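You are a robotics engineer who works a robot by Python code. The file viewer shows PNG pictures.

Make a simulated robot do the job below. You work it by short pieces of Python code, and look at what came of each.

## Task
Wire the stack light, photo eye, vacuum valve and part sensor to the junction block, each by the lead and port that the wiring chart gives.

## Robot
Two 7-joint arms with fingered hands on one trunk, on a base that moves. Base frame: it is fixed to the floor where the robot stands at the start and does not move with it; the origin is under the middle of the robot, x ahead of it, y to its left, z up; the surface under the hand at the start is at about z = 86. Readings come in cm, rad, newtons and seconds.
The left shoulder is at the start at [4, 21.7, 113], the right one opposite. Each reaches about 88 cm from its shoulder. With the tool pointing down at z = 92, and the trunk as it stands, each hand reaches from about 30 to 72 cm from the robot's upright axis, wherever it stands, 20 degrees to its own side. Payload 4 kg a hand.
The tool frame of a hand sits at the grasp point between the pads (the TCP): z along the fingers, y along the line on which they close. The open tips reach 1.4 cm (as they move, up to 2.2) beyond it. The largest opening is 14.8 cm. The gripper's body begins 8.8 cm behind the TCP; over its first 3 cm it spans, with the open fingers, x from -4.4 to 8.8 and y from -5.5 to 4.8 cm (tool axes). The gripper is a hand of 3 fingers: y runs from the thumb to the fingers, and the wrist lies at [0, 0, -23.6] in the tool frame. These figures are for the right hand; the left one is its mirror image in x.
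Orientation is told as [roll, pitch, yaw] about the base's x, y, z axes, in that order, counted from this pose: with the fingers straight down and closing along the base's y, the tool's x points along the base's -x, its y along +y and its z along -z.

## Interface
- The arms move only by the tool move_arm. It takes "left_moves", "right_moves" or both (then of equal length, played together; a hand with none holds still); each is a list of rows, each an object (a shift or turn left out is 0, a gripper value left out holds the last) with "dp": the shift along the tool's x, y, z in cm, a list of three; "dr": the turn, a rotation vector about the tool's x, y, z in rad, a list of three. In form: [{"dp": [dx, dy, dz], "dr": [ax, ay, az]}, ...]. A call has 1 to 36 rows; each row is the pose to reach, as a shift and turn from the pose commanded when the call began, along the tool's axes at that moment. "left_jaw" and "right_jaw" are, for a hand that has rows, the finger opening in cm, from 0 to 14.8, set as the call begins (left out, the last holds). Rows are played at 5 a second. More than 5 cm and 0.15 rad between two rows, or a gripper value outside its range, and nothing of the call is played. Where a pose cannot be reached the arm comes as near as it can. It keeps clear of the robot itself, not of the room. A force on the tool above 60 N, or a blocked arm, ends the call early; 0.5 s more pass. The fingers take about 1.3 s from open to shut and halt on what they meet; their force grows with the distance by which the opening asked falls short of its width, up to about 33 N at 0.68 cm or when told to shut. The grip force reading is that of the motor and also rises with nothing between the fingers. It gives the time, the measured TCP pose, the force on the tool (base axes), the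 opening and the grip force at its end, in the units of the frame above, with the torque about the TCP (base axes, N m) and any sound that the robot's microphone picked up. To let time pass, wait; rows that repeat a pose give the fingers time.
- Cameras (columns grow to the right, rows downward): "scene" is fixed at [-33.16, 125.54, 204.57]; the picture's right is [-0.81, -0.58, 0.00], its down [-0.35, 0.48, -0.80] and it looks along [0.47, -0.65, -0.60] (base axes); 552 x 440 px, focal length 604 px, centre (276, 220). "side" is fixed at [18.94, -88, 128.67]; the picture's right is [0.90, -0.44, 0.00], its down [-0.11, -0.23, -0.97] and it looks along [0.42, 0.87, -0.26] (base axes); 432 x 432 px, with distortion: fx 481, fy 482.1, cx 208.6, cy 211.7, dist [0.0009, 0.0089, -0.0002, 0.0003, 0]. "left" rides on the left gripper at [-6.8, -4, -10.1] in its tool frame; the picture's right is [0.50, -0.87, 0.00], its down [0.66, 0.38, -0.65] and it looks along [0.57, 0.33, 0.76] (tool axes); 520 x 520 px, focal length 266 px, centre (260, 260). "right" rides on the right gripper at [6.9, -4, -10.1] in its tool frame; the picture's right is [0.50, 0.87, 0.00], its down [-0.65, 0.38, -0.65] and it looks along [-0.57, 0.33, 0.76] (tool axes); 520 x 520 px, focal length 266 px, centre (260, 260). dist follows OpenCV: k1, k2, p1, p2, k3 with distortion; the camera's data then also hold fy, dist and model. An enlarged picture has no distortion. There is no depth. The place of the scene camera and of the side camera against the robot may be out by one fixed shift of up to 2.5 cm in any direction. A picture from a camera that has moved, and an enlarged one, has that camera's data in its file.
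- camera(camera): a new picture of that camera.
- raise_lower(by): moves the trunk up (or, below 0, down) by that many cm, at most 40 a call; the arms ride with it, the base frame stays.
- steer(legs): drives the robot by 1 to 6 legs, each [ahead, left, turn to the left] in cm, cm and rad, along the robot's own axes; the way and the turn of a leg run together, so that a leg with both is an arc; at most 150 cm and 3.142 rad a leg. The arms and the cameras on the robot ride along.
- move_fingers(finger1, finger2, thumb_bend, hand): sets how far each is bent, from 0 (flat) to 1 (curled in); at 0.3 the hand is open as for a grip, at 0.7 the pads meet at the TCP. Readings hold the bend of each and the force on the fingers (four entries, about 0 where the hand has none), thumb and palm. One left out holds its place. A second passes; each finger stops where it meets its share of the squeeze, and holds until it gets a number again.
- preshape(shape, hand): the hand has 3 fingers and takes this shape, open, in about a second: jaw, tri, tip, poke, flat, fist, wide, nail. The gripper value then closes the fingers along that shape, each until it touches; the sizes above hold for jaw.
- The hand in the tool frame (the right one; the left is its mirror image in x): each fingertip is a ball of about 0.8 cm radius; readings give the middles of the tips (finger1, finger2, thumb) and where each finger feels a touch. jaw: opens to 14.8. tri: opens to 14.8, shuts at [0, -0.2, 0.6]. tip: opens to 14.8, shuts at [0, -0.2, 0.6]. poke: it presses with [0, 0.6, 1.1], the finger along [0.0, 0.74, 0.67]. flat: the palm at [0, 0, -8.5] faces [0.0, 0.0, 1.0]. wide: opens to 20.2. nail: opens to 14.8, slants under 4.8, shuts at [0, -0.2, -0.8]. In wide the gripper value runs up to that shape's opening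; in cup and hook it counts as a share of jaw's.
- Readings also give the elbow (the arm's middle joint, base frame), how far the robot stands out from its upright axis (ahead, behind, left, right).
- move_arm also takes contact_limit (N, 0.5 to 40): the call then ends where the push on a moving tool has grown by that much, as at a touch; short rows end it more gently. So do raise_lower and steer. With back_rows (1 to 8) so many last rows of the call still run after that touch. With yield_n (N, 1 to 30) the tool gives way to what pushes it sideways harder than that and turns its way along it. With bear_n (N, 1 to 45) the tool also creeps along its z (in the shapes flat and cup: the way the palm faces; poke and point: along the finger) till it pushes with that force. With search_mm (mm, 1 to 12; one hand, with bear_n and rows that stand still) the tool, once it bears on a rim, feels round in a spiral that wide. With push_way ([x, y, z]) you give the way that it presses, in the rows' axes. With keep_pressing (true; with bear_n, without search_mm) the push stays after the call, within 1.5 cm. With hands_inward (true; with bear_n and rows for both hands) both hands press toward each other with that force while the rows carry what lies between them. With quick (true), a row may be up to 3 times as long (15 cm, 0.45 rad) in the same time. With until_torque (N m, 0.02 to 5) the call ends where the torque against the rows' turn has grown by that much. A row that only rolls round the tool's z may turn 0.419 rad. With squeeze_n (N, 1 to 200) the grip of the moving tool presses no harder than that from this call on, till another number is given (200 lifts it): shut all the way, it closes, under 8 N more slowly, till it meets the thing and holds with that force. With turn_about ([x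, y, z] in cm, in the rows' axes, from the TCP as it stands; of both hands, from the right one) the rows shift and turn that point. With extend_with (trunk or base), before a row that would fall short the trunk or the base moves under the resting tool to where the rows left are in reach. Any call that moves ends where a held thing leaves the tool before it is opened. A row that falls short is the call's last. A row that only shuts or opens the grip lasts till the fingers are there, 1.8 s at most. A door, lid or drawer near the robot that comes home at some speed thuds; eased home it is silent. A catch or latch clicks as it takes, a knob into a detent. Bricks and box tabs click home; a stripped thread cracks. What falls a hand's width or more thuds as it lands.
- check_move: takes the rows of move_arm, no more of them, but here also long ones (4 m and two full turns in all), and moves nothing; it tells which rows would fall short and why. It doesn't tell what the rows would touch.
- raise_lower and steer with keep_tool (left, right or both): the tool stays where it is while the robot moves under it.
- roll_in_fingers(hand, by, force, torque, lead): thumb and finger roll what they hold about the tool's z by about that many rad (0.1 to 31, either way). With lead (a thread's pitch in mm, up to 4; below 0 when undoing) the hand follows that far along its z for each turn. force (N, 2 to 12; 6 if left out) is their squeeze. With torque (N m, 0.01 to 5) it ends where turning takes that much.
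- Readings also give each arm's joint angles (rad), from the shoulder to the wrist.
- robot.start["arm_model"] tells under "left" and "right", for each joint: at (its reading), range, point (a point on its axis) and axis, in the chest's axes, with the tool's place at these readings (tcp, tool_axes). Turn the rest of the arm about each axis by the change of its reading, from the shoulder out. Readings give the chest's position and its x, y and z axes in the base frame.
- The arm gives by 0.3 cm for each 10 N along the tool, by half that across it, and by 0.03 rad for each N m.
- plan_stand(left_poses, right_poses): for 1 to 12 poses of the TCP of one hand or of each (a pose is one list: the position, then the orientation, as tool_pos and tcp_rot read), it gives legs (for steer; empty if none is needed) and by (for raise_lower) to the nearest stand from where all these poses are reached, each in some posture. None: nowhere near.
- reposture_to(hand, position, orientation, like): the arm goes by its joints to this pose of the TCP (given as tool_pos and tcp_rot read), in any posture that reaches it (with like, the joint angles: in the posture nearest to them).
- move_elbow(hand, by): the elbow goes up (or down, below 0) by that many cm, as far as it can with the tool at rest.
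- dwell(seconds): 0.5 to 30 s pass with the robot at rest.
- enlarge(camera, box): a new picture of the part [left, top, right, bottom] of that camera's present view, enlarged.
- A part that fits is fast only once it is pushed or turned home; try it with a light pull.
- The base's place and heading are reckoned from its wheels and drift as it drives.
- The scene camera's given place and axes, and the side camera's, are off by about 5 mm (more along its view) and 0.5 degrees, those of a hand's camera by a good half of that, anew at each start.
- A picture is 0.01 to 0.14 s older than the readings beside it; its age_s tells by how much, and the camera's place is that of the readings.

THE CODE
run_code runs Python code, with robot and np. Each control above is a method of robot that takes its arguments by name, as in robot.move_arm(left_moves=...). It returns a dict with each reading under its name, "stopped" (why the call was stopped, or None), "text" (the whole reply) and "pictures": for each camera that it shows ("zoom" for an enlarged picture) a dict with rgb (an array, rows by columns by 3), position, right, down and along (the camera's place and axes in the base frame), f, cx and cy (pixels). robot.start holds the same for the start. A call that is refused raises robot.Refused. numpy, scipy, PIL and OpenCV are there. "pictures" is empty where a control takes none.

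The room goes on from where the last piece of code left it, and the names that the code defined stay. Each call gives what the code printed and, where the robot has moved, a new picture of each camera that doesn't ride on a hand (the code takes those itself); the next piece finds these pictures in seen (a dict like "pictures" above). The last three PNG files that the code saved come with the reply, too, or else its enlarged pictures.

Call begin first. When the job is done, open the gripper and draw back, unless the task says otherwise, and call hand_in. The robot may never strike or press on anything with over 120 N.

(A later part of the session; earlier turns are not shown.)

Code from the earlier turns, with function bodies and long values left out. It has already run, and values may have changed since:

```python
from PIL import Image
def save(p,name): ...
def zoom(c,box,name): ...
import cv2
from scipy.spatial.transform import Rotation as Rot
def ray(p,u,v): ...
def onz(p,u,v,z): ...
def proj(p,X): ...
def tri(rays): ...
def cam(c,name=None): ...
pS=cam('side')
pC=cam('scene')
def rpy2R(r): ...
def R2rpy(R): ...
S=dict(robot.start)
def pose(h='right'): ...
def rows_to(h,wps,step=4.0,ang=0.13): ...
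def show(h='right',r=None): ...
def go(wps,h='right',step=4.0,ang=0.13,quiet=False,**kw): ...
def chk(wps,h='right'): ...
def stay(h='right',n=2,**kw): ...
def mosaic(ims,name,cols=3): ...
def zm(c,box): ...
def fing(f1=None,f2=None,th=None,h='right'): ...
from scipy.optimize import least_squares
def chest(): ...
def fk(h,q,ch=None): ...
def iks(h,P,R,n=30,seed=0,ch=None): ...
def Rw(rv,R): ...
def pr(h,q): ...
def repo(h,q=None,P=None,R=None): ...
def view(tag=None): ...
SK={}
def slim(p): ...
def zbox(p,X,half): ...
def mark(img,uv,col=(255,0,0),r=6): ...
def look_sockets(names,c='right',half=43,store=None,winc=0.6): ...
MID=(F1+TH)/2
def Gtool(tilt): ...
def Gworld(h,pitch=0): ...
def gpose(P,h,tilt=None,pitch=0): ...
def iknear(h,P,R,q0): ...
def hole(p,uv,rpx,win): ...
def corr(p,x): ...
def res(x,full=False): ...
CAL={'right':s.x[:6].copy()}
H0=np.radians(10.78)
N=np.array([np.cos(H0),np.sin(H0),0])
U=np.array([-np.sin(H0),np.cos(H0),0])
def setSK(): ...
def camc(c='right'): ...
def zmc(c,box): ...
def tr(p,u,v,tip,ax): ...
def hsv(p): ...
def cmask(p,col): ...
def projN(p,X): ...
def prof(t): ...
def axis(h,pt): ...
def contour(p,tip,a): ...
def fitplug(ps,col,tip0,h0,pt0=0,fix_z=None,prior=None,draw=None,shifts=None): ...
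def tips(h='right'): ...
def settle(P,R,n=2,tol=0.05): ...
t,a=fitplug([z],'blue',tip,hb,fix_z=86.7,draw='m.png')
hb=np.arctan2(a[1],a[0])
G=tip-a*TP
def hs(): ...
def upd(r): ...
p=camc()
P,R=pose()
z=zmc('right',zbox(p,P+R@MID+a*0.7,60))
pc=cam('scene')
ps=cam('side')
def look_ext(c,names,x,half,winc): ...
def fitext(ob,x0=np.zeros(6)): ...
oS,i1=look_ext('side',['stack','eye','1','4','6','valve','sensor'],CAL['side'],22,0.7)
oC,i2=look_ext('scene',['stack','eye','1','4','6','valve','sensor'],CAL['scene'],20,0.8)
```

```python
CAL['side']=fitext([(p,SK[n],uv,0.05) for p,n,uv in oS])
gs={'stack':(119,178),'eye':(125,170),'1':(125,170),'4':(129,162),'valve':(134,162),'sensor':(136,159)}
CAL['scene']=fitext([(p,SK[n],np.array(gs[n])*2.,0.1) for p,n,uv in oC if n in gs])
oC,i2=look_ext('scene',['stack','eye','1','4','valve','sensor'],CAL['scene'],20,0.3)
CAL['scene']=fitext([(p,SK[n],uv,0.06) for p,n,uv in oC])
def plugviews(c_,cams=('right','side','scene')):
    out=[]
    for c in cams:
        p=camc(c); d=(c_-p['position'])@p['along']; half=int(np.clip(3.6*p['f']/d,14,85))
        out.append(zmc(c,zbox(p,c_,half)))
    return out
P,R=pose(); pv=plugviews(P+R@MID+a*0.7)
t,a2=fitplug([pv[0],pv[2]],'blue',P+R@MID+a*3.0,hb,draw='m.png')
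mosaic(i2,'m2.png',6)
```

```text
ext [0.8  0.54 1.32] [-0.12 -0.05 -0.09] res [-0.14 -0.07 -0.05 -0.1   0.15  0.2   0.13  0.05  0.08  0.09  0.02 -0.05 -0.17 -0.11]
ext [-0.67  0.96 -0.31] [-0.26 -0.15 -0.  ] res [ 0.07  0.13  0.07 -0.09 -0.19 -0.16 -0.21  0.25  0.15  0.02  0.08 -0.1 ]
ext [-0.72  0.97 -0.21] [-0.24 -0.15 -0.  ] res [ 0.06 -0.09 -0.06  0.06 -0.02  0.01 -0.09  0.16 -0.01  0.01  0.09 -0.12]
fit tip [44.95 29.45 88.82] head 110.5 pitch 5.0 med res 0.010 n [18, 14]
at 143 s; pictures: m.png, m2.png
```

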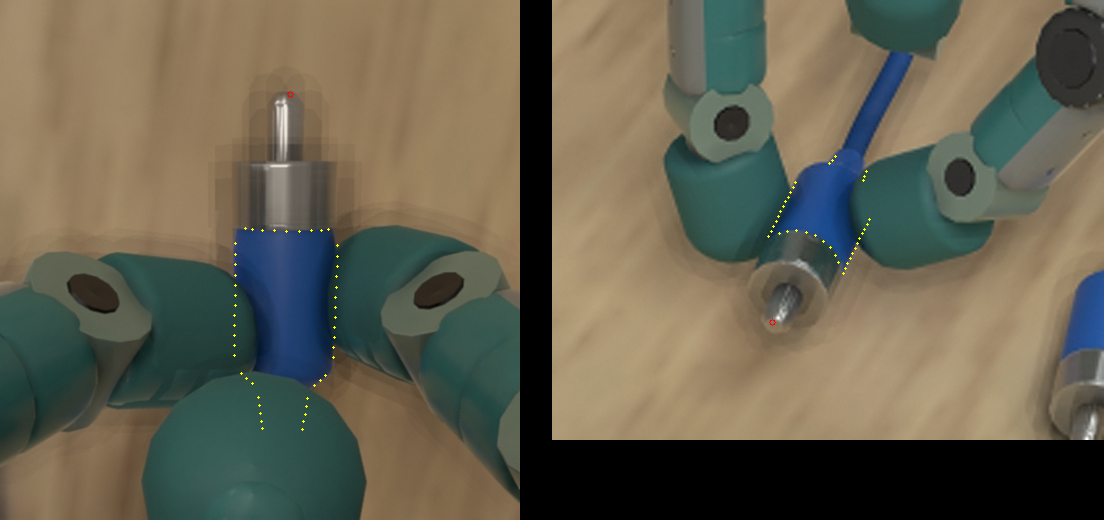

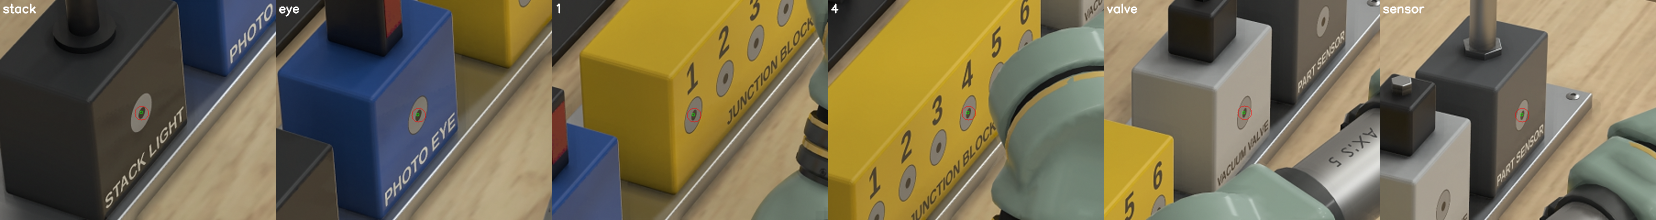

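```python
go([gpose(G+[0,0,14],hb)],step=2.5); hs()
go([gpose(SK['4']-N*12+[0,0,10],H0)],step=2,ang=0.08); hs()
go([gpose(SK['4']-N*7,H0)],step=1.5); stay(n=1); hs()
P,R=pose(); pv=plugviews(P+R@MID+N*1.5)
mosaic([v['rgb'] for v in pv],'m.png',3)
```

```text
right pos [45.76, 25.48, 100.56] rot [-0.108, 0.516, -1.72] F [-0.5, -0.1, -0.2] w 1.14 g 7.2 stop None t 144.3
[0.62, 1.0, 0.69] [[1.3, 1.24, 1.17], [1.77, -1.0, -4.57], [-0.04, -0.93, 0.24]] [7.4, 0.0, 0.0, 0.0, 7.3, 0.1] [[1.06, 0.78, 1.08], None, [0.39, -0.53, 0.94]] g 7.2 F None tips z [100.07 100.42]
right pos [55.07, -7.36, 101.35] rot [-0.11, 0.506, 2.701] F [0.1, -0.3, 0.4] w 1.1 g 7.5 stop None t 149.6
[0.63, 1.0, 0.69] [[1.15, 1.28, 1.24], [1.77, -1.0, -4.57], [0.06, -0.79, 0.25]] [7.3, 0.0, 0.0, 0.1, 7.4, 0.0] [[0.96, 0.75, 1.06], None, [0.42, -0.52, 0.95]] g 7.5 F None tips z [100.71 101.24]
right pos [60.0, -5.88, 91.25] rot [-0.11, 0.517, 2.7] F [0.3, 0.8, 0.5] w 1.1 g 7.4 stop None t 152.0
[0.63, 1.0, 0.69] [[1.15, 1.28, 1.24], [1.77, -1.0, -4.57], [0.06, -0.79, 0.25]] [7.5, 0.1, 0.1, 0.1, 7.6, 0.0] [[1.01, 0.76, 1.09], None, [0.34, -0.46, 0.95]] g 7.4 F [-0.41, -0.08, -0.39] tips z [90.63 91.15]
at 152 s; pictures: scene, side, m.png
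```

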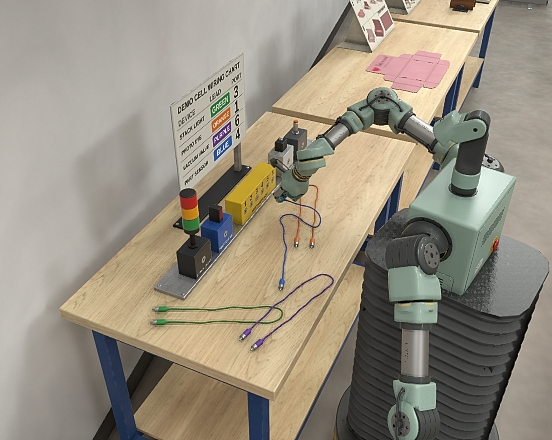

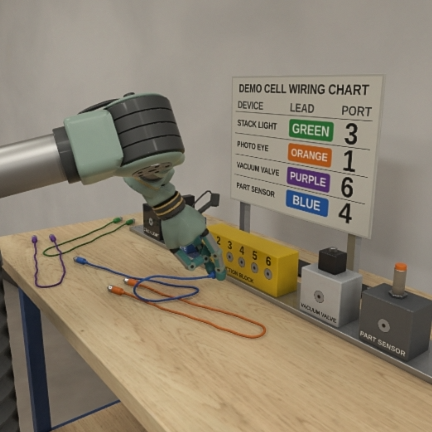

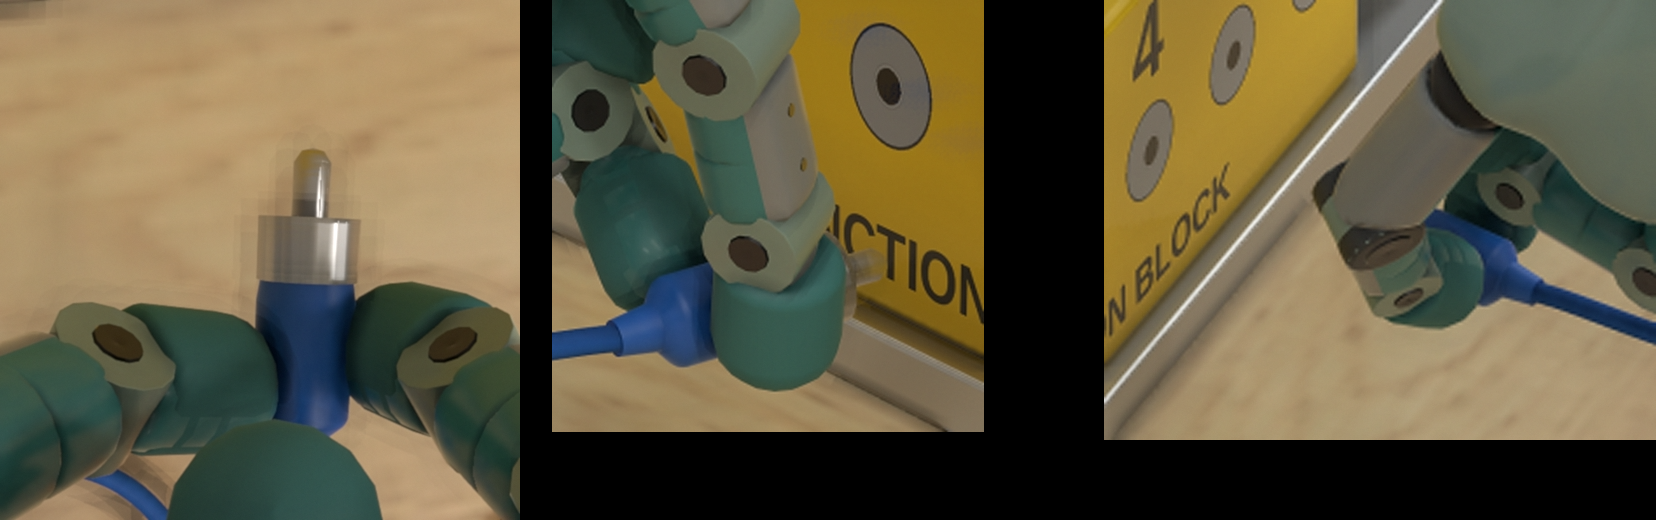

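```python
def ptprior(obs,w=3):
    # obs: list of (picture, t along plug from tip, u, v)
    def f(t,a):
        r=[]
        for p,tt,u,v in obs:
            X=t-a*tt; d=(X-p['position'])@p['along']; e=(proj(p,X)-[u,v])*d/p['f']; r+=list(e)*w
        return np.array(r)
    return f
def rel(t,a,n):
    d=t-SK[n]; print('tip rel %s: ahead %.2f left %.2f up %.2f | yaw err %.1f pitch %.1f'%(n,d@N,d@U,d[2],np.degrees(np.arctan2(a@U,a@N)),np.degrees(np.arcsin(a[2]))))
X,e=tri([ray(pv[0],312,149),ray(pv[1],332,261)]); print(X,e)
t,a=fitplug(pv,'blue',X,H0,draw='m.png'); rel(t,a,'4')
t,a=fitplug(pv,'blue',X,H0,prior=ptprior([(pv[0],0,312,149),(pv[0],0.85,309,217),(pv[1],0,332,261)]),draw='m2.png'); rel(t,a,'4')
```

```text
[64.09 -6.3  90.78] [np.float64(0.010459573825714405), np.float64(0.010459573825710153)]
fit tip [64.05 -6.46 91.31] head 0.4 pitch 10.9 med res 0.058 n [19, 22, 26]
tip rel 4: ahead -4.05 left -0.93 up -0.16 | yaw err -10.4 pitch 10.9
fit tip [64.01 -6.31 90.8 ] head 1.9 pitch 4.3 med res 0.082 n [18, 22, 27]
tip rel 4: ahead -4.06 left -0.77 up -0.67 | yaw err -8.9 pitch 4.3
at 152 s; pictures: m.png, m2.png
```

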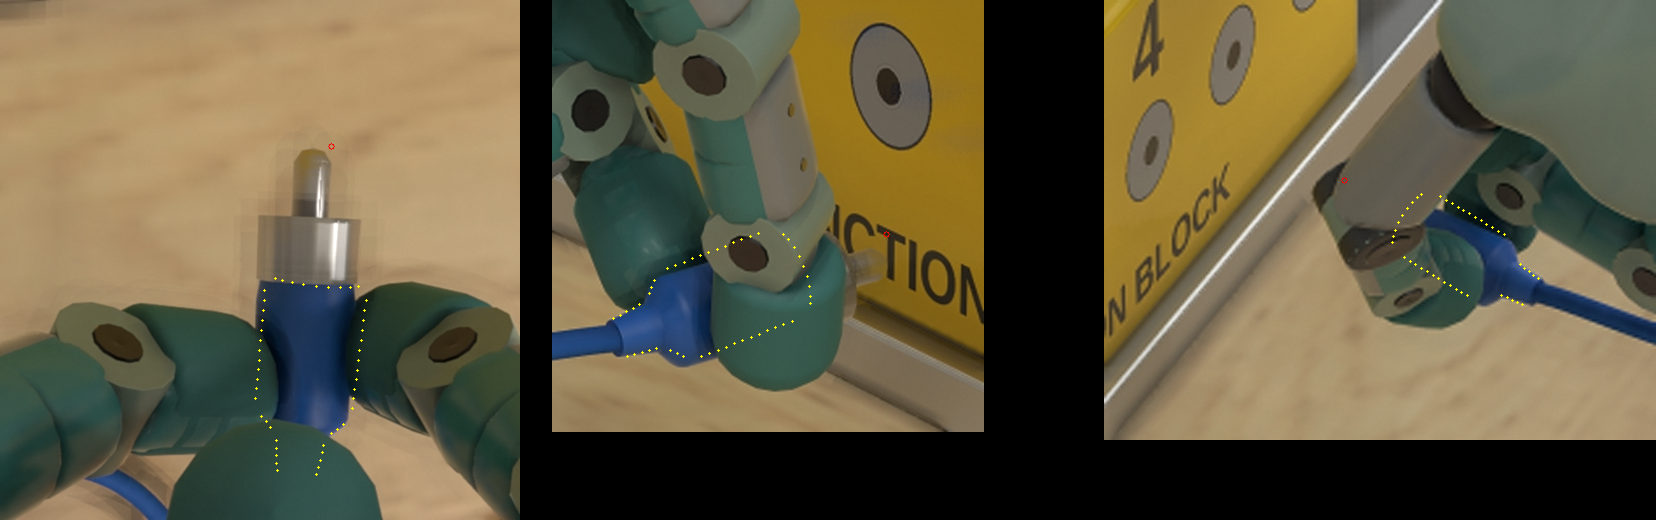

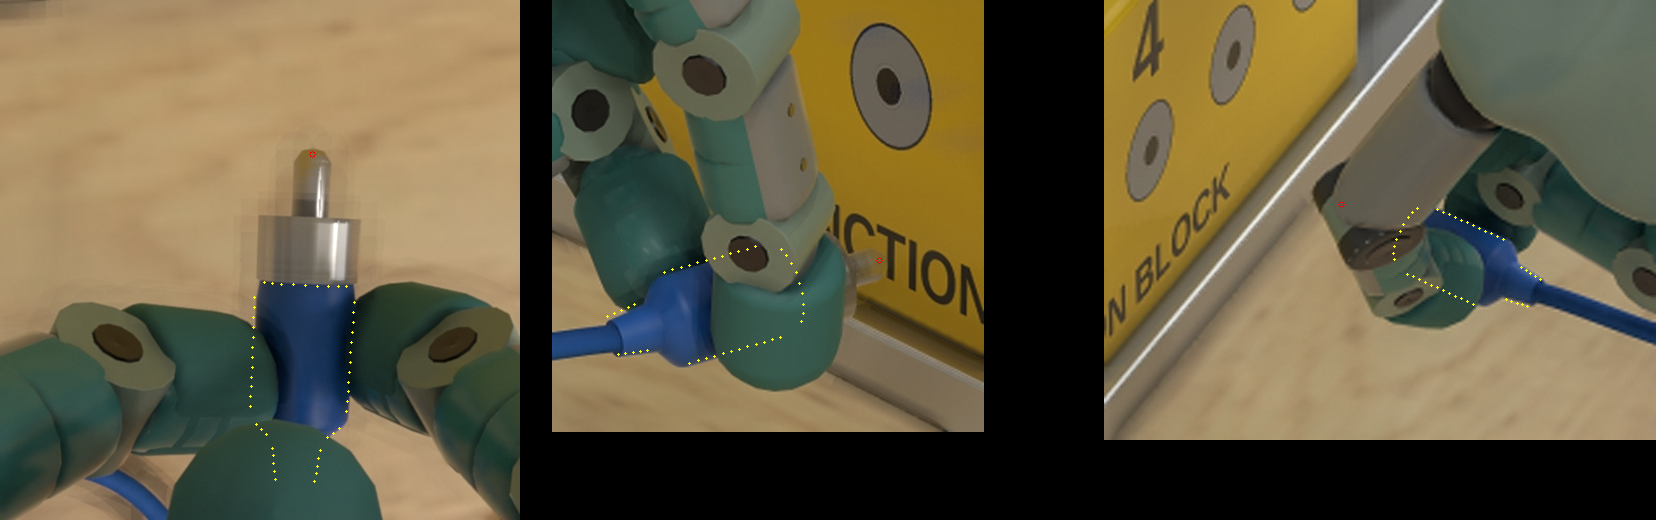

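```python
def fitpts(obs,t0,h0):
    # obs: (picture,t,u,v); t None: any point on the axis
    def f(x):
        t=x[:3];a=axis(x[3],x[4]);r=[]
        for p,tt,u,v in obs:
            if tt is None:
                o,d=ray(p,u,v); n=np.cross(d,a); r.append((o-t)@n/np.linalg.norm(n))
            else:
                X=t-a*tt; d=(X-p['position'])@p['along']; r+=list((proj(p,X)-[u,v])*d/p['f'])
        return np.array(r)
    s=least_squares(f,np.r_[t0,h0,0.]); print('res',s.fun); return s.x[:3],axis(s.x[3],s.x[4])
t,a=fitpts([(pv[0],0,312,149),(pv[0],None,309,217),(pv[0],None,306,283),(pv[1],0,332,261),(pv[1],4.95,63,338),(pv[2],4.95,430,291)],X,H0); rel(t,a,'4')
print(tri([ray(pv[1],63,338),ray(pv[2],430,291)]))
```

```text
res [-0.   -0.03  0.   -0.    0.    0.   -0.01 -0.01  0.03  0.02]
tip rel 4: ahead -3.96 left -0.77 up -0.69 | yaw err -8.3 pitch 4.0
(array([59.2 , -6.51, 90.42]), [np.float64(0.01861568456583099), np.float64(0.018615684565865556)])
at 152 s; pictures: none, as the robot has not moved
```

```python
def rotto(a,b):
    v=np.cross(a,b); s=np.linalg.norm(v)
    return np.eye(3) if s<1e-9 else Rot.from_rotvec(v/s*np.arctan2(s,a@b)).as_matrix()
def hold(t,a):
    global TIPT,AXT
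    P,R=pose(); TIPT=R.T@(t-P); AXT=R.T@a; print('in hand',TIPT,AXT)
def tipnow():
    P,R=pose(); return P+R@TIPT,R@AXT
def tippose(X,adir=None):
    P,R=pose(); R2=rotto(R@AXT,N if adir is None else adir)@R
    return np.array(X)-R2@TIPT,R2
hold(t,a)
go([tippose(SK['4']-N*2.0)],step=1.0,ang=0.05); 
P,R=tippose(SK['4']-N*0.6); go([(P,R)],step=0.5); settle(P,R); hs()
t,a=tipnow(); rel(t,a,'4')
def pviews(n=None):
    t,a=tipnow(); pv=plugviews(t-a*2.0); ims=[]
    for p in pv:
        im=np.array(p['rgb']).astype(np.uint8).copy()
        for tt in(0,4.95): mark(im,proj(p,t-a*tt),(255,0,0),2)
        if n: mark(im,proj(p,SK[n]),(0,255,0),2)
        ims.append(im)
    return pv,ims
def pshow(n=None):
    pv,ims=pviews(n)
    for i,im in enumerate(ims): Image.fromarray(im).save('v%d.png'%i)
    return pv
pv=pshow('4')
```

```text
in hand [ 3.13 -1.1   2.48] [ 0.8  -0.42  0.42]
right pos [61.74, -5.43, 92.19] rot [-0.074, 0.455, 2.862] F [-1.0, 0.0, 0.1] w 1.1 g 7.2 stop None t 153.5
right pos [63.31, -5.01, 92.29] rot [-0.075, 0.455, 2.86] F [1.0, 0.6, -0.5] w 1.1 g 7.5 stop None t 154.7
right pos [63.28, -5.1, 92.11] rot [-0.075, 0.455, 2.86] F [0.2, 0.0, -0.4] w 1.1 g 7.5 stop None t 155.7
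[0.63, 1.0, 0.69] [[1.15, 1.28, 1.24], [1.77, -1.0, -4.57], [0.06, -0.79, 0.25]] [7.4, 0.1, 0.1, 0.1, 7.5, 0.1] [[0.96, 0.82, 1.13], None, [0.23, -0.54, 0.97]] g 7.5 F None tips z [91.42 91.97]
tip rel 4: ahead -0.53 left -0.04 up -0.12 | yaw err -0.0 pitch 0.0
at 156 s; pictures: scene, side, v0.png, v1.png, v2.png
```

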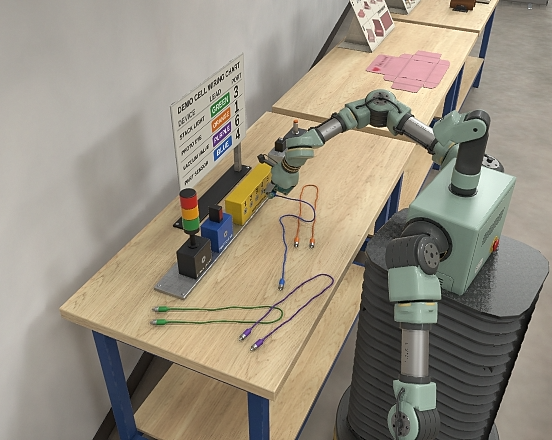

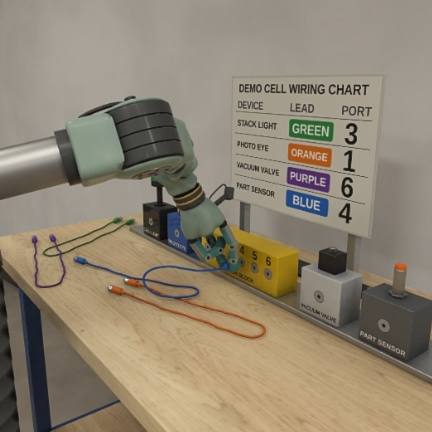

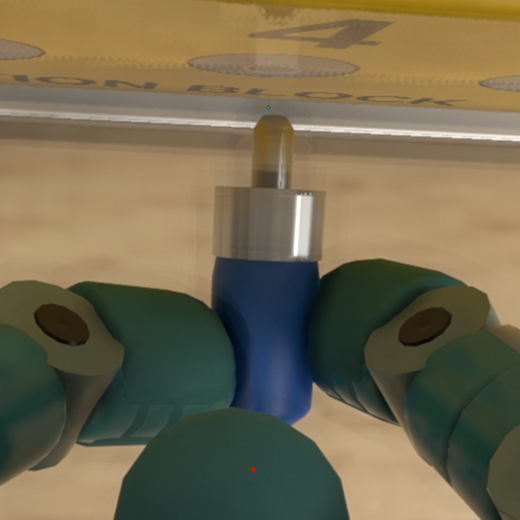

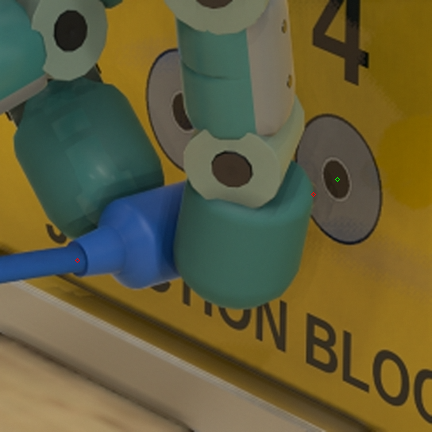

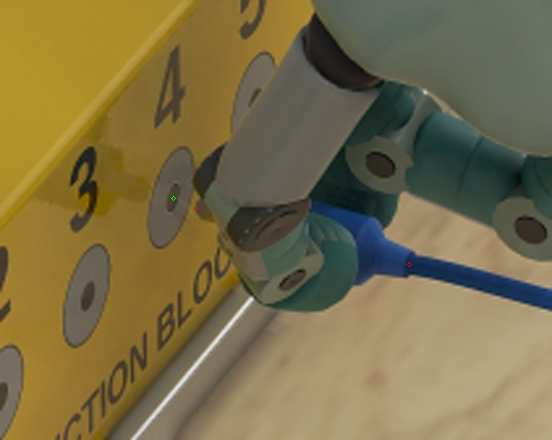

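```python
t,a=tipnow()
print('boot pred',proj(pv[1],t-a*4.95),proj(pv[2],t-a*4.95),'tip pred',proj(pv[0],t),'hole',proj(pv[0],SK['4']))
b,e=tri([ray(pv[1],81,258),ray(pv[2],410,264)]); print(b-(t-a*4.95),e)
def pviews(n=None):
    t,a=tipnow(); pv=plugviews(t-a*2.0); ims=[]
    for p in pv:
        im=np.array(p['rgb']).astype(np.uint8).copy()
        def cross(uv,col): cv2.drawMarker(im,(int(uv[0]),int(uv[1])),col,cv2.MARKER_CROSS,11,1)
        for tt in(0,4.95): cross(proj(p,t-a*tt),(255,60,60))
        if n: cross(proj(p,SK[n]),(0,255,0))
        ims.append(im)
    return pv,ims
```

```text
boot pred [ 77.83 260.5 ] [409.86 264.74] tip pred [268.92 107.57] hole [269.37  62.61]
[ 0.03 -0.02  0.02] [np.float64(0.026206159754823214), np.float64(0.026206159754822923)]
at 156 s; pictures: none, as the robot has not moved
```

```python
def nudge(d,n=None,step=0.15,hold_rows=0,quiet=False,**kw):
    d=np.array(d,float); P,R=pose()
    n=n or max(1,int(np.ceil(np.linalg.norm(d)/step)))
    rows=[{'dp':[float(x) for x in R.T@d*(i/n)]} for i in range(1,n+1)]; rows+=[rows[-1]]*hold_rows
    r=upd(robot.move_arm(right_moves=rows,**kw))
    if not quiet: st(r)
    return r
CUR='4'
def st(r=None):
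    t,a=tipnow(); d=t-SK[CUR]; F=np.array(S.get('right_mean force') or S['right_force'])
    extra=[l for l in (r['text'].split('\n') if r else []) if 'sound' in l.lower() or 'click' in l.lower() or 'heard' in l.lower()]
    print('tip %.2f %.2f %.2f | F n,u,z %.1f %.1f %.1f | fing'%(d@N,d@U,d[2],F@N,F@U,F[2]),S['right_finger forces'][0],S['right_finger forces'][4],S['right_fingertips'][0],S['right_fingertips'][2],'|',(S.get('stopped') or '')[:70],extra)
nudge([0,0,0.1],hold_rows=1)
r=nudge(N*1.5,step=0.08,contact_limit=3.0)
upd(robot.dwell(seconds=0.5)); st()
pv=pshow('4')
```

```text
tip -0.57 -0.12 0.09 | F n,u,z -0.0 -0.6 -0.7 | fing 7.3 7.5 [1.15, 1.28, 1.24] [0.06, -0.79, 0.25] |  []
tip 0.31 -0.01 -0.00 | F n,u,z -1.7 0.5 0.4 | fing 7.6 8.1 [1.04, 1.27, 1.23] [0.01, -0.79, 0.23] | stopped in row 14 (right hand): the force on the tool changed by as mu []
tip 0.29 -0.04 0.01 | F n,u,z -2.1 0.6 0.1 | fing 7.5 8.4 [1.04, 1.27, 1.23] [0.01, -0.79, 0.23] |  []
at 160 s; pictures: scene, side, v0.png, v1.png, v2.png
```

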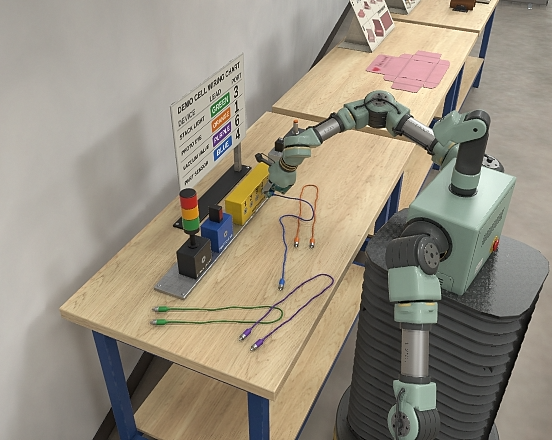

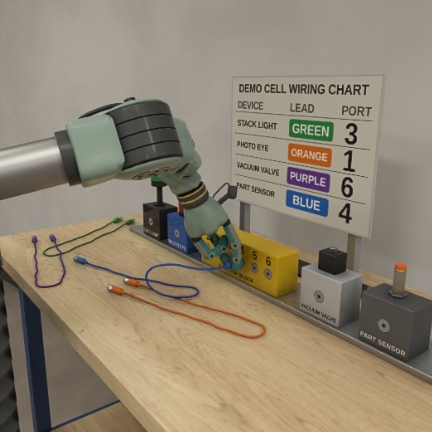

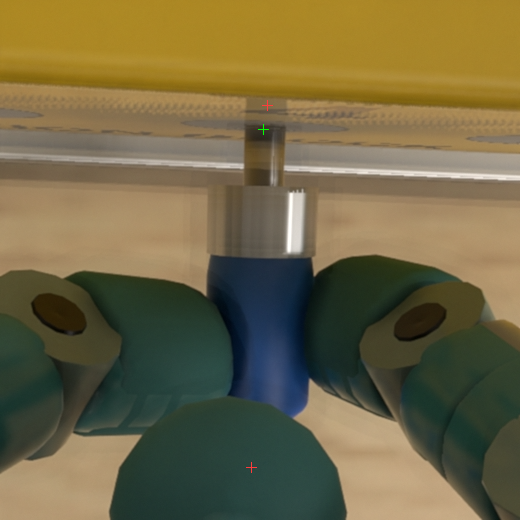

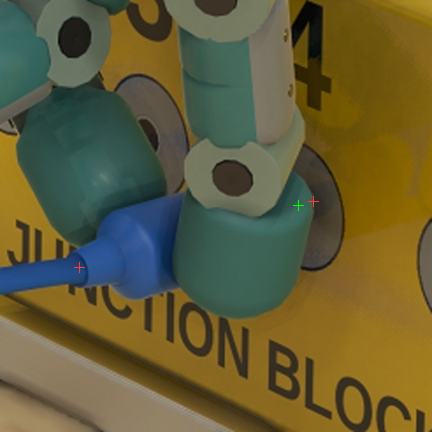

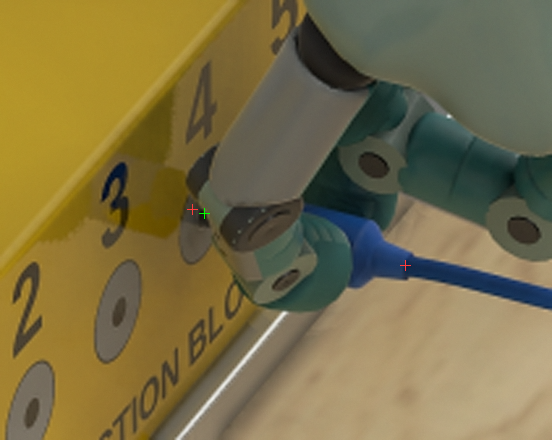

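```python
ims=[]
for i in range(4):
    r=nudge(N*0.2,n=2,hold_rows=2)
    t,a=tipnow(); p=camc(); ims.append(zmc('right',zbox(p,t-a*2,65))['rgb'])
    if abs(np.array(S['right_mean force'])@N)>8: break
mosaic(ims,'m.png',2)
print(r['text'][r['text'].find('right_tool_pos'):])
```

```text
tip 0.45 0.02 0.08 | F n,u,z -2.7 1.2 0.5 | fing 7.4 8.2 [1.04, 1.27, 1.23] [0.01, -0.79, 0.23] |  []
tip 0.54 -0.13 -0.16 | F n,u,z -3.7 1.0 0.2 | fing 7.5 8.4 [1.04, 1.29, 1.12] [0.01, -0.79, 0.23] |  []
tip 0.82 -0.13 -0.06 | F n,u,z -5.1 1.2 0.5 | fing 7.6 8.4 [0.89, 1.32, 1.11] [0.01, -0.79, 0.23] |  []
tip 0.96 -0.03 -0.07 | F n,u,z -5.2 1.2 0.1 | fing 7.5 9.0 [0.83, 1.39, 1.09] [0.01, -0.79, 0.23] |  []
right_tool_pos: [64.75, -4.81, 92.18]
right_tcp_rot: [-0.064, 0.453, 2.868]
right_force: [-6.5, 1.0, -0.6]
right_mean force: [-5.33, 0.21, 0.1]
right_ft_torque: [0.01, 0.03, 0.03]
right_grip_width: 0.99
right_grasp_force: 9.0
right_shape: fingers
right_bend: [0.64, 1.0, 0.69]
right_finger forces: [7.5, 0.0, 0.0, 0.0, 9.0, 0.1]
right_fingertips: [[0.83, 1.39, 1.09], [1.77, -1.0, -4.57], [0.01, -0.79, 0.23]]
right_touch: [[0.62, 0.89, 0.96], -, [0.3, -0.44, 0.86]]
right_joint angles: [1.812, 0.206, -1.965, 1.401, -2.129, 1.374, -0.431]
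right_elbow: [39.64, -26.33, 120.57]
right joints allow a turn about the tool's z of: [3.84, -2.618]
trunk travel left (down, up): [-30.0, 20.5]
robot x, y, heading: [0.33, 0.08, -0.002]
stands out: [69.0, 27.6, 68.2, 33.7]
chest position: [0.15, 0.15, 112.87]
chest axes: [[1.0, 0.0, -0.0015], [0.0, 1.0, -0.0017], [0.0015, 0.0017, 1.0]]
at 164 s; pictures: scene, side, m.png
```

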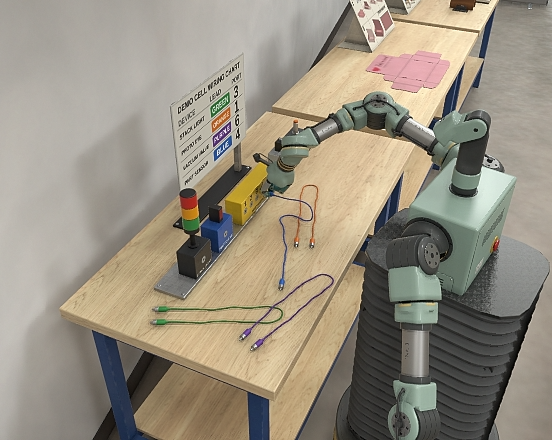

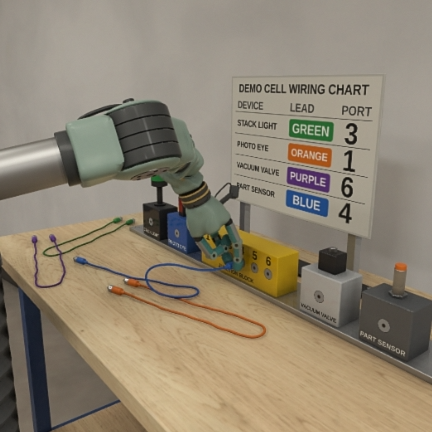

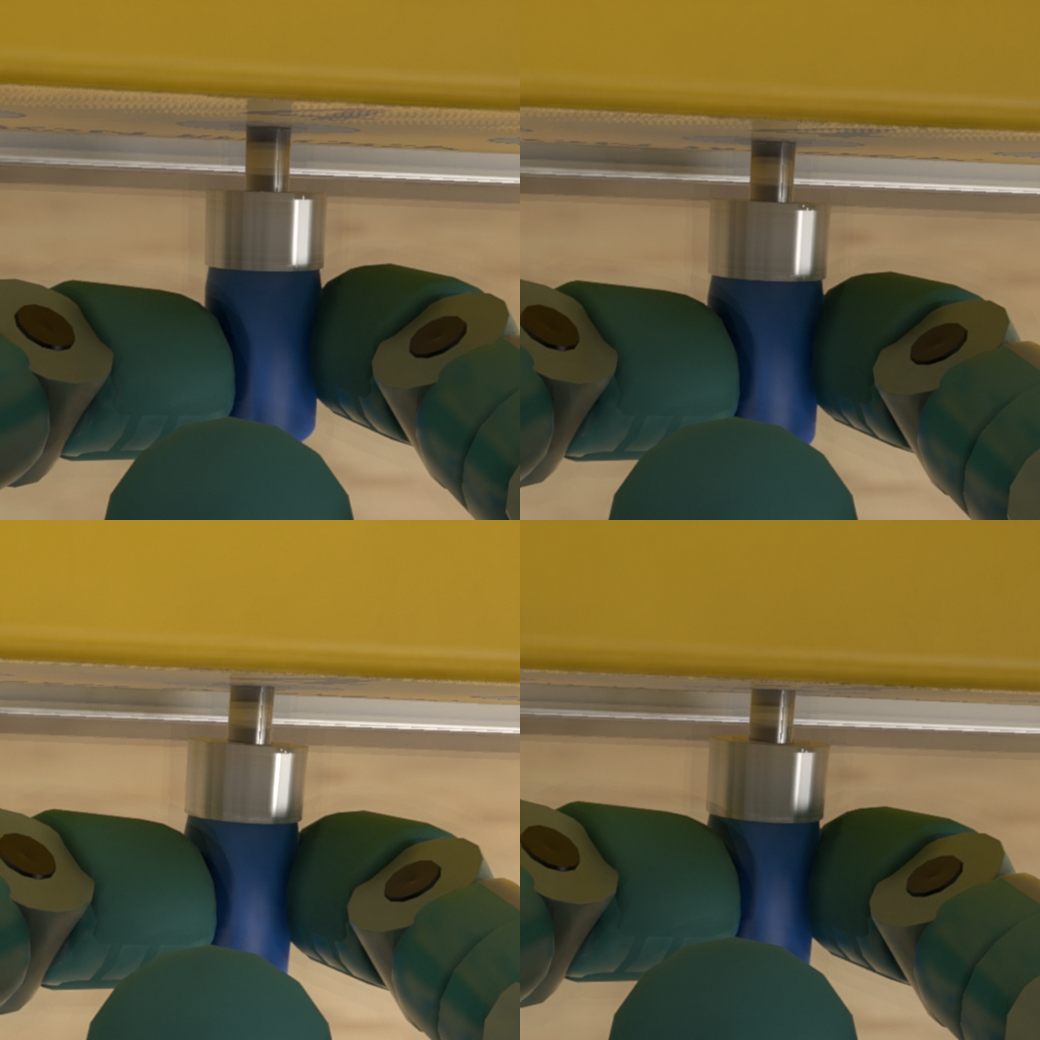

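```python
def sviews(n,cams=('right','side','scene')):
    pv=plugviews(SK[n]-N*2.0,cams); ims=[]
    for p in pv:
        im=np.array(p['rgb']).astype(np.uint8).copy()
        for tt,col in((0,(0,255,0)),(4.1,(255,255,255))):
            uv=proj(p,SK[n]-N*tt); cv2.drawMarker(im,(int(uv[0]),int(uv[1])),col,cv2.MARKER_CROSS,11,1)
        ims.append(im)
    return pv,ims
ims=[]
for i in range(3):
    r=nudge(N*0.2,n=2,hold_rows=2)
    pv,im=sviews('4'); ims+=im
    if abs(np.array(S['right_mean force'])@N)>10: break
mosaic(ims,'m.png',3)
```

```text
tip 0.98 -0.02 -0.10 | F n,u,z -6.9 1.1 -0.1 | fing 7.8 9.2 [0.71, 1.3, 1.08] [0.01, -0.79, 0.23] |  []
tip 1.27 0.01 -0.09 | F n,u,z -7.2 1.5 0.1 | fing 7.9 9.4 [0.55, 1.42, 0.96] [0.01, -0.79, 0.23] |  []
tip 1.24 0.05 -0.02 | F n,u,z -8.0 2.3 0.3 | fing 8.0 10.0 [0.55, 1.51, 1.0] [0.01, -0.79, 0.23] |  []
at 167 s; pictures: scene, side, m.png
```

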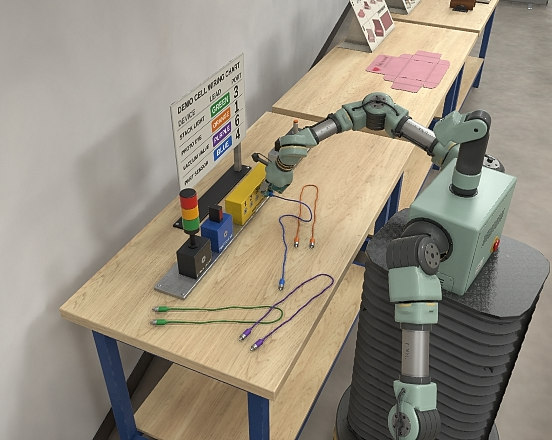

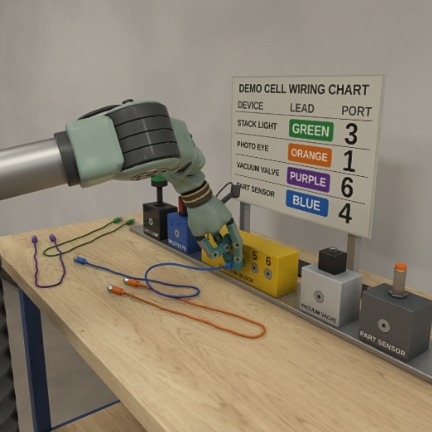

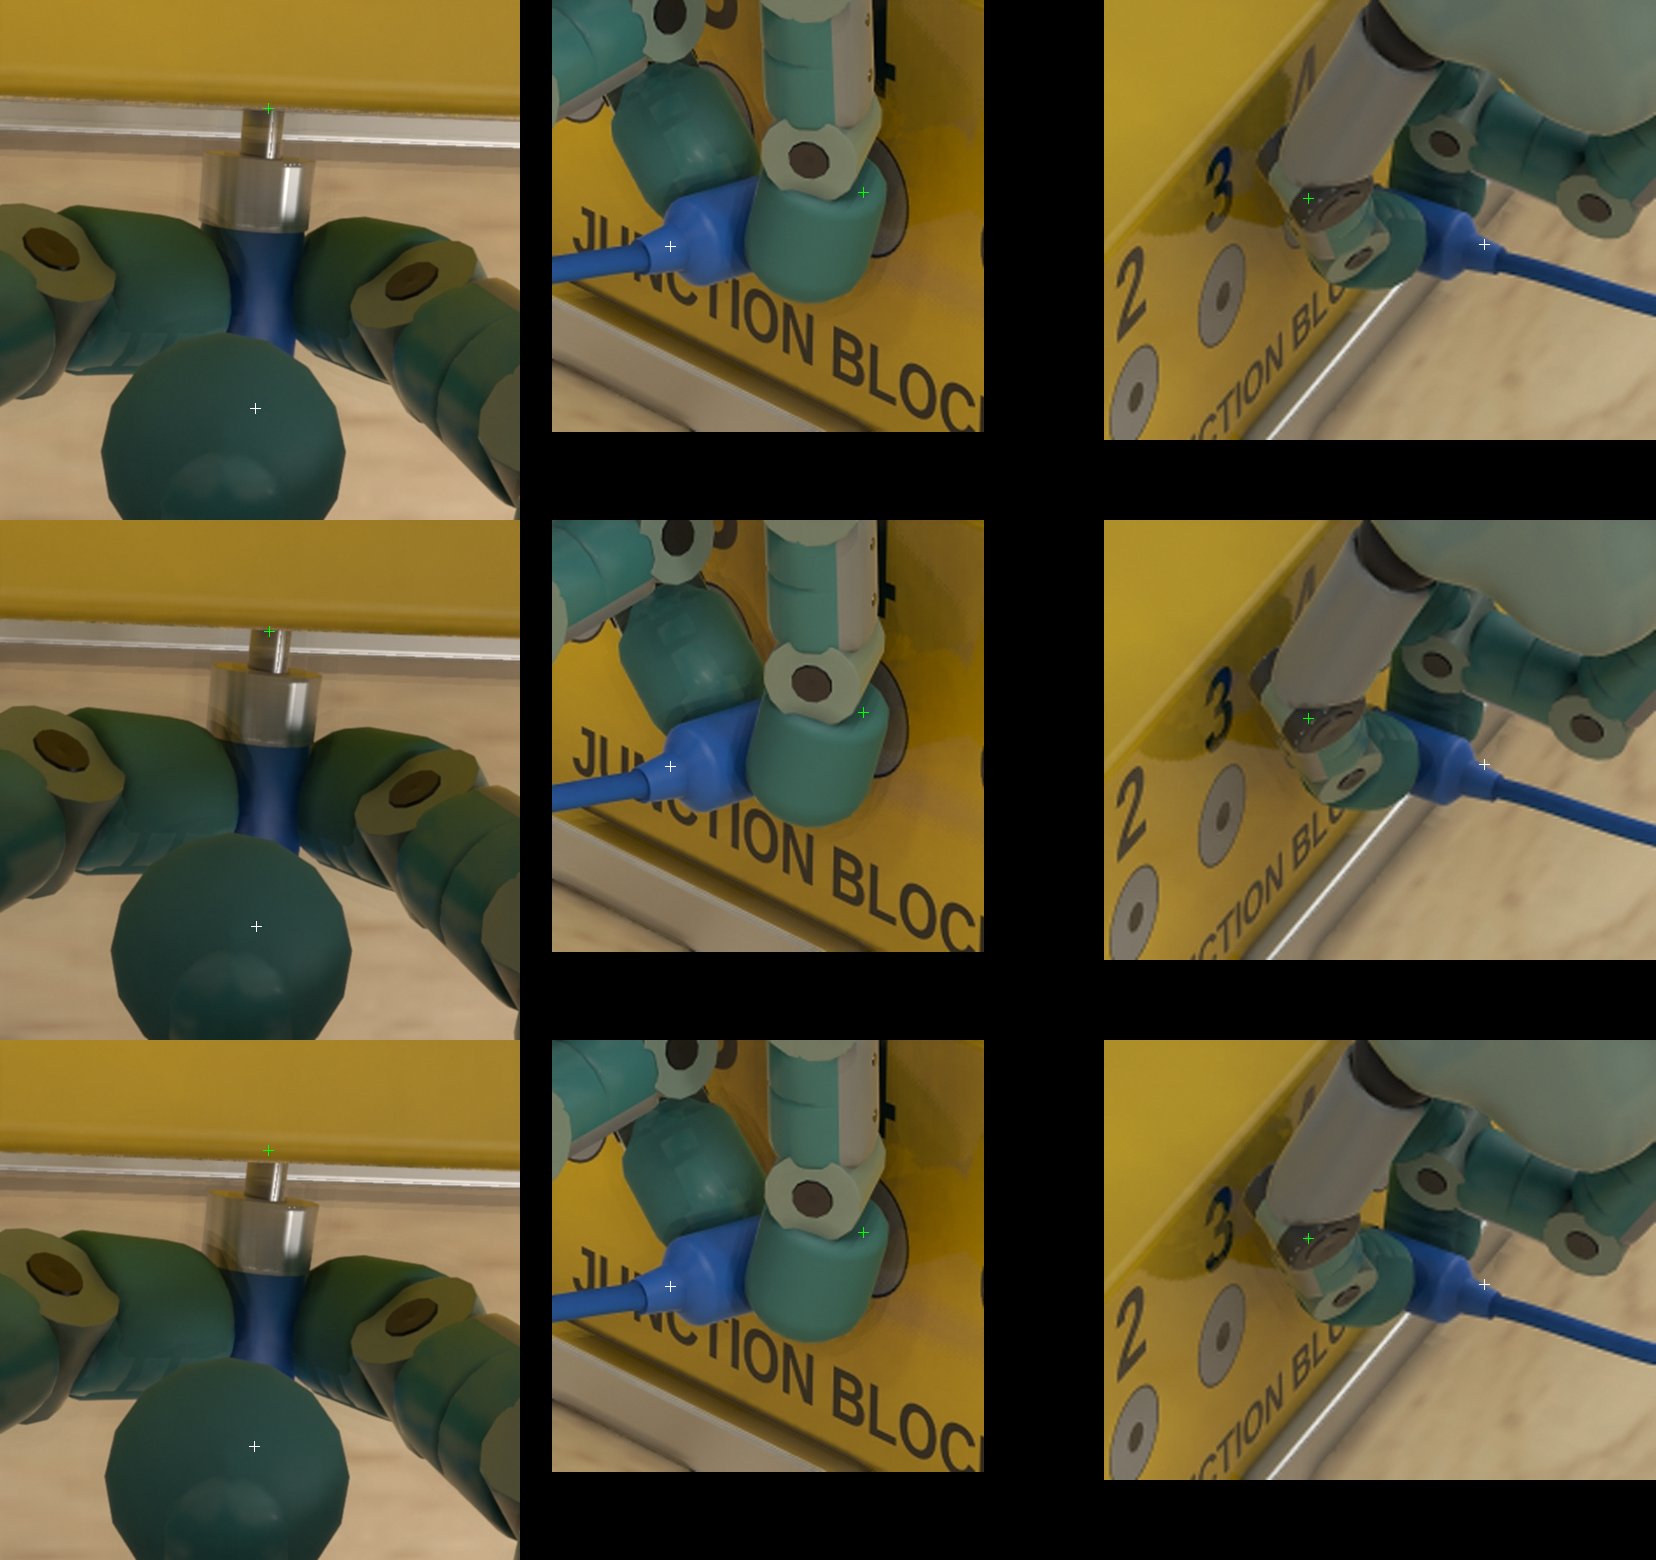

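```python
def bootrel(pv,su,cu,n):
    b,e=tri([ray(pv[1],*su),ray(pv[2],*cu)]); d=b-SK[n]
    print('boot: ahead %.2f left %.2f up %.2f'%(d@N,d@U,d[2]),'depth %.2f yaw %.1f pitch %.1f'%(4.95-np.linalg.norm(d),np.degrees(np.arctan2(-d@U,-d@N)),np.degrees(np.arctan2(-d[2],-d@N))),np.array(e))
    return b
bootrel(pv,(88,258),(391,263),'4')
bootrel(pv,(86,256),(393,258),'4')
pv,im=sviews('4'); 
for i in range(3): Image.fromarray(im[i]).save('v%d.png'%i)
```

```text
boot: ahead -4.49 left 0.29 up -0.18 depth 0.45 yaw -3.7 pitch 2.3 [0.01 0.01]
boot: ahead -4.53 left 0.25 up -0.10 depth 0.41 yaw -3.1 pitch 1.2 [0.05 0.05]
at 167 s; pictures: v0.png, v1.png, v2.png
```

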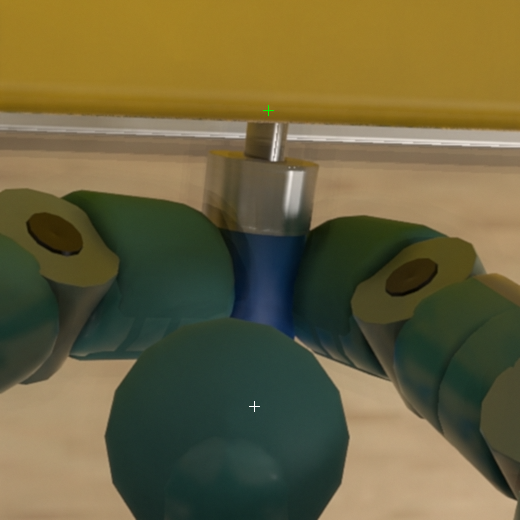

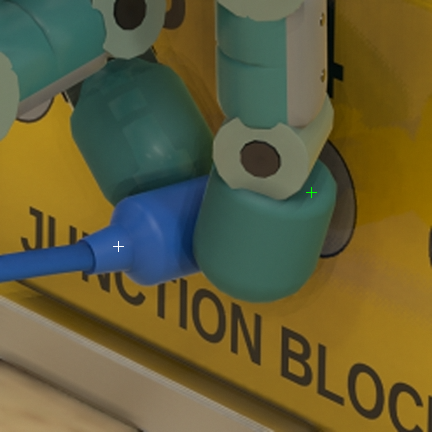

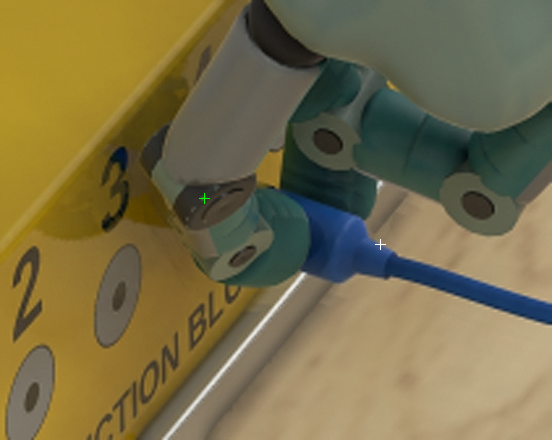

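```python
nudge(-N*0.5,n=3,hold_rows=2)
fing(0.76,None,None); st()
nudge(-U*0.15+np.array([0,0,0.1]),n=1,hold_rows=2)
pv,im=sviews('4'); mosaic(im,'m.png',3)
```

```text
tip 1.17 -0.14 -0.00 | F n,u,z -1.2 0.7 0.2 | fing 7.3 8.8 [0.5, 1.5, 1.03] [-0.03, -0.94, 0.31] |  []
(0.76, None, None) [0.65, 1.0, 0.69] [[0.87, 1.43, 0.83], [1.77, -1.0, -4.57], [-0.03, -0.81, 0.2]] [6.6, 0.0, 0.0, 0.1, 7.4, 0.1] 0.96 7.0
tip 1.18 -0.13 0.11 | F n,u,z -1.5 0.5 -0.3 | fing 6.6 7.4 [0.87, 1.43, 0.83] [-0.03, -0.81, 0.2] |  []
tip 1.18 -0.12 0.14 | F n,u,z -2.8 -0.4 -0.7 | fing 6.6 8.1 [0.87, 1.43, 0.83] [-0.03, -0.81, 0.2] |  []
at 170 s; pictures: scene, side, m.png
```

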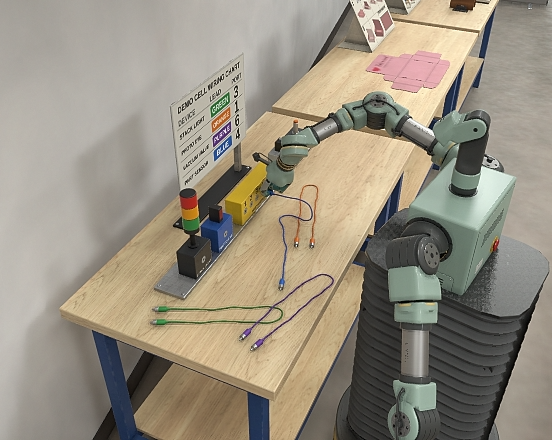

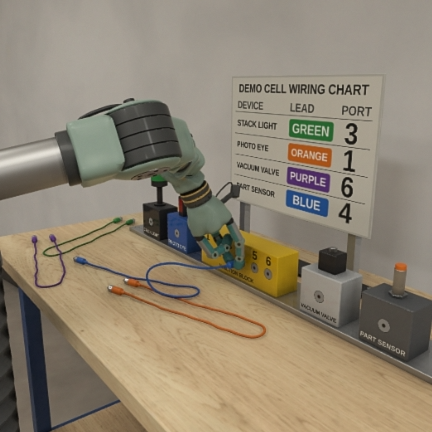

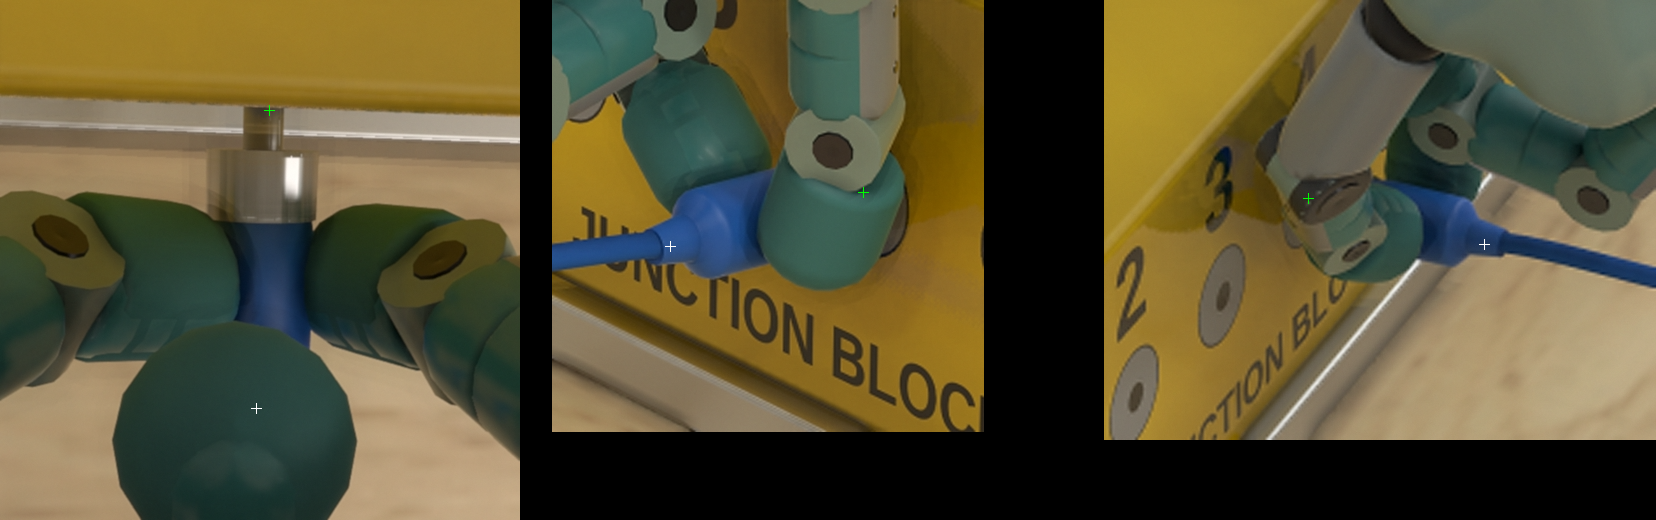

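```python
bootrel(pv,(100,248),(397,242),'4')
fing(None,None,0.71); st()
upd(robot.dwell(seconds=0.7)); st()
pv,im=sviews('4'); mosaic(im,'m.png',3)
```

```text
boot: ahead -4.48 left -0.04 up 0.12 depth 0.47 yaw 0.6 pitch -1.5 [0.04 0.04]
(None, None, 0.71) [0.68, 1.0, 0.77] [[1.08, 0.28, 0.65], [1.77, -1.0, -4.57], [-0.11, 0.34, -0.24]] [5.4, 0.0, 0.0, 0.0, 3.6, 0.0] 0.0 4.6
tip 1.17 -0.53 0.20 | F n,u,z -1.8 -0.9 0.4 | fing 5.4 3.6 [1.08, 0.28, 0.65] [-0.11, 0.34, -0.24] |  []
tip 1.33 -0.11 0.11 | F n,u,z -1.3 -2.8 0.8 | fing 0.0 0.0 [1.29, -0.71, 0.17] [-0.08, -0.12, -0.49] |  []
at 173 s; pictures: scene, side, m.png
```

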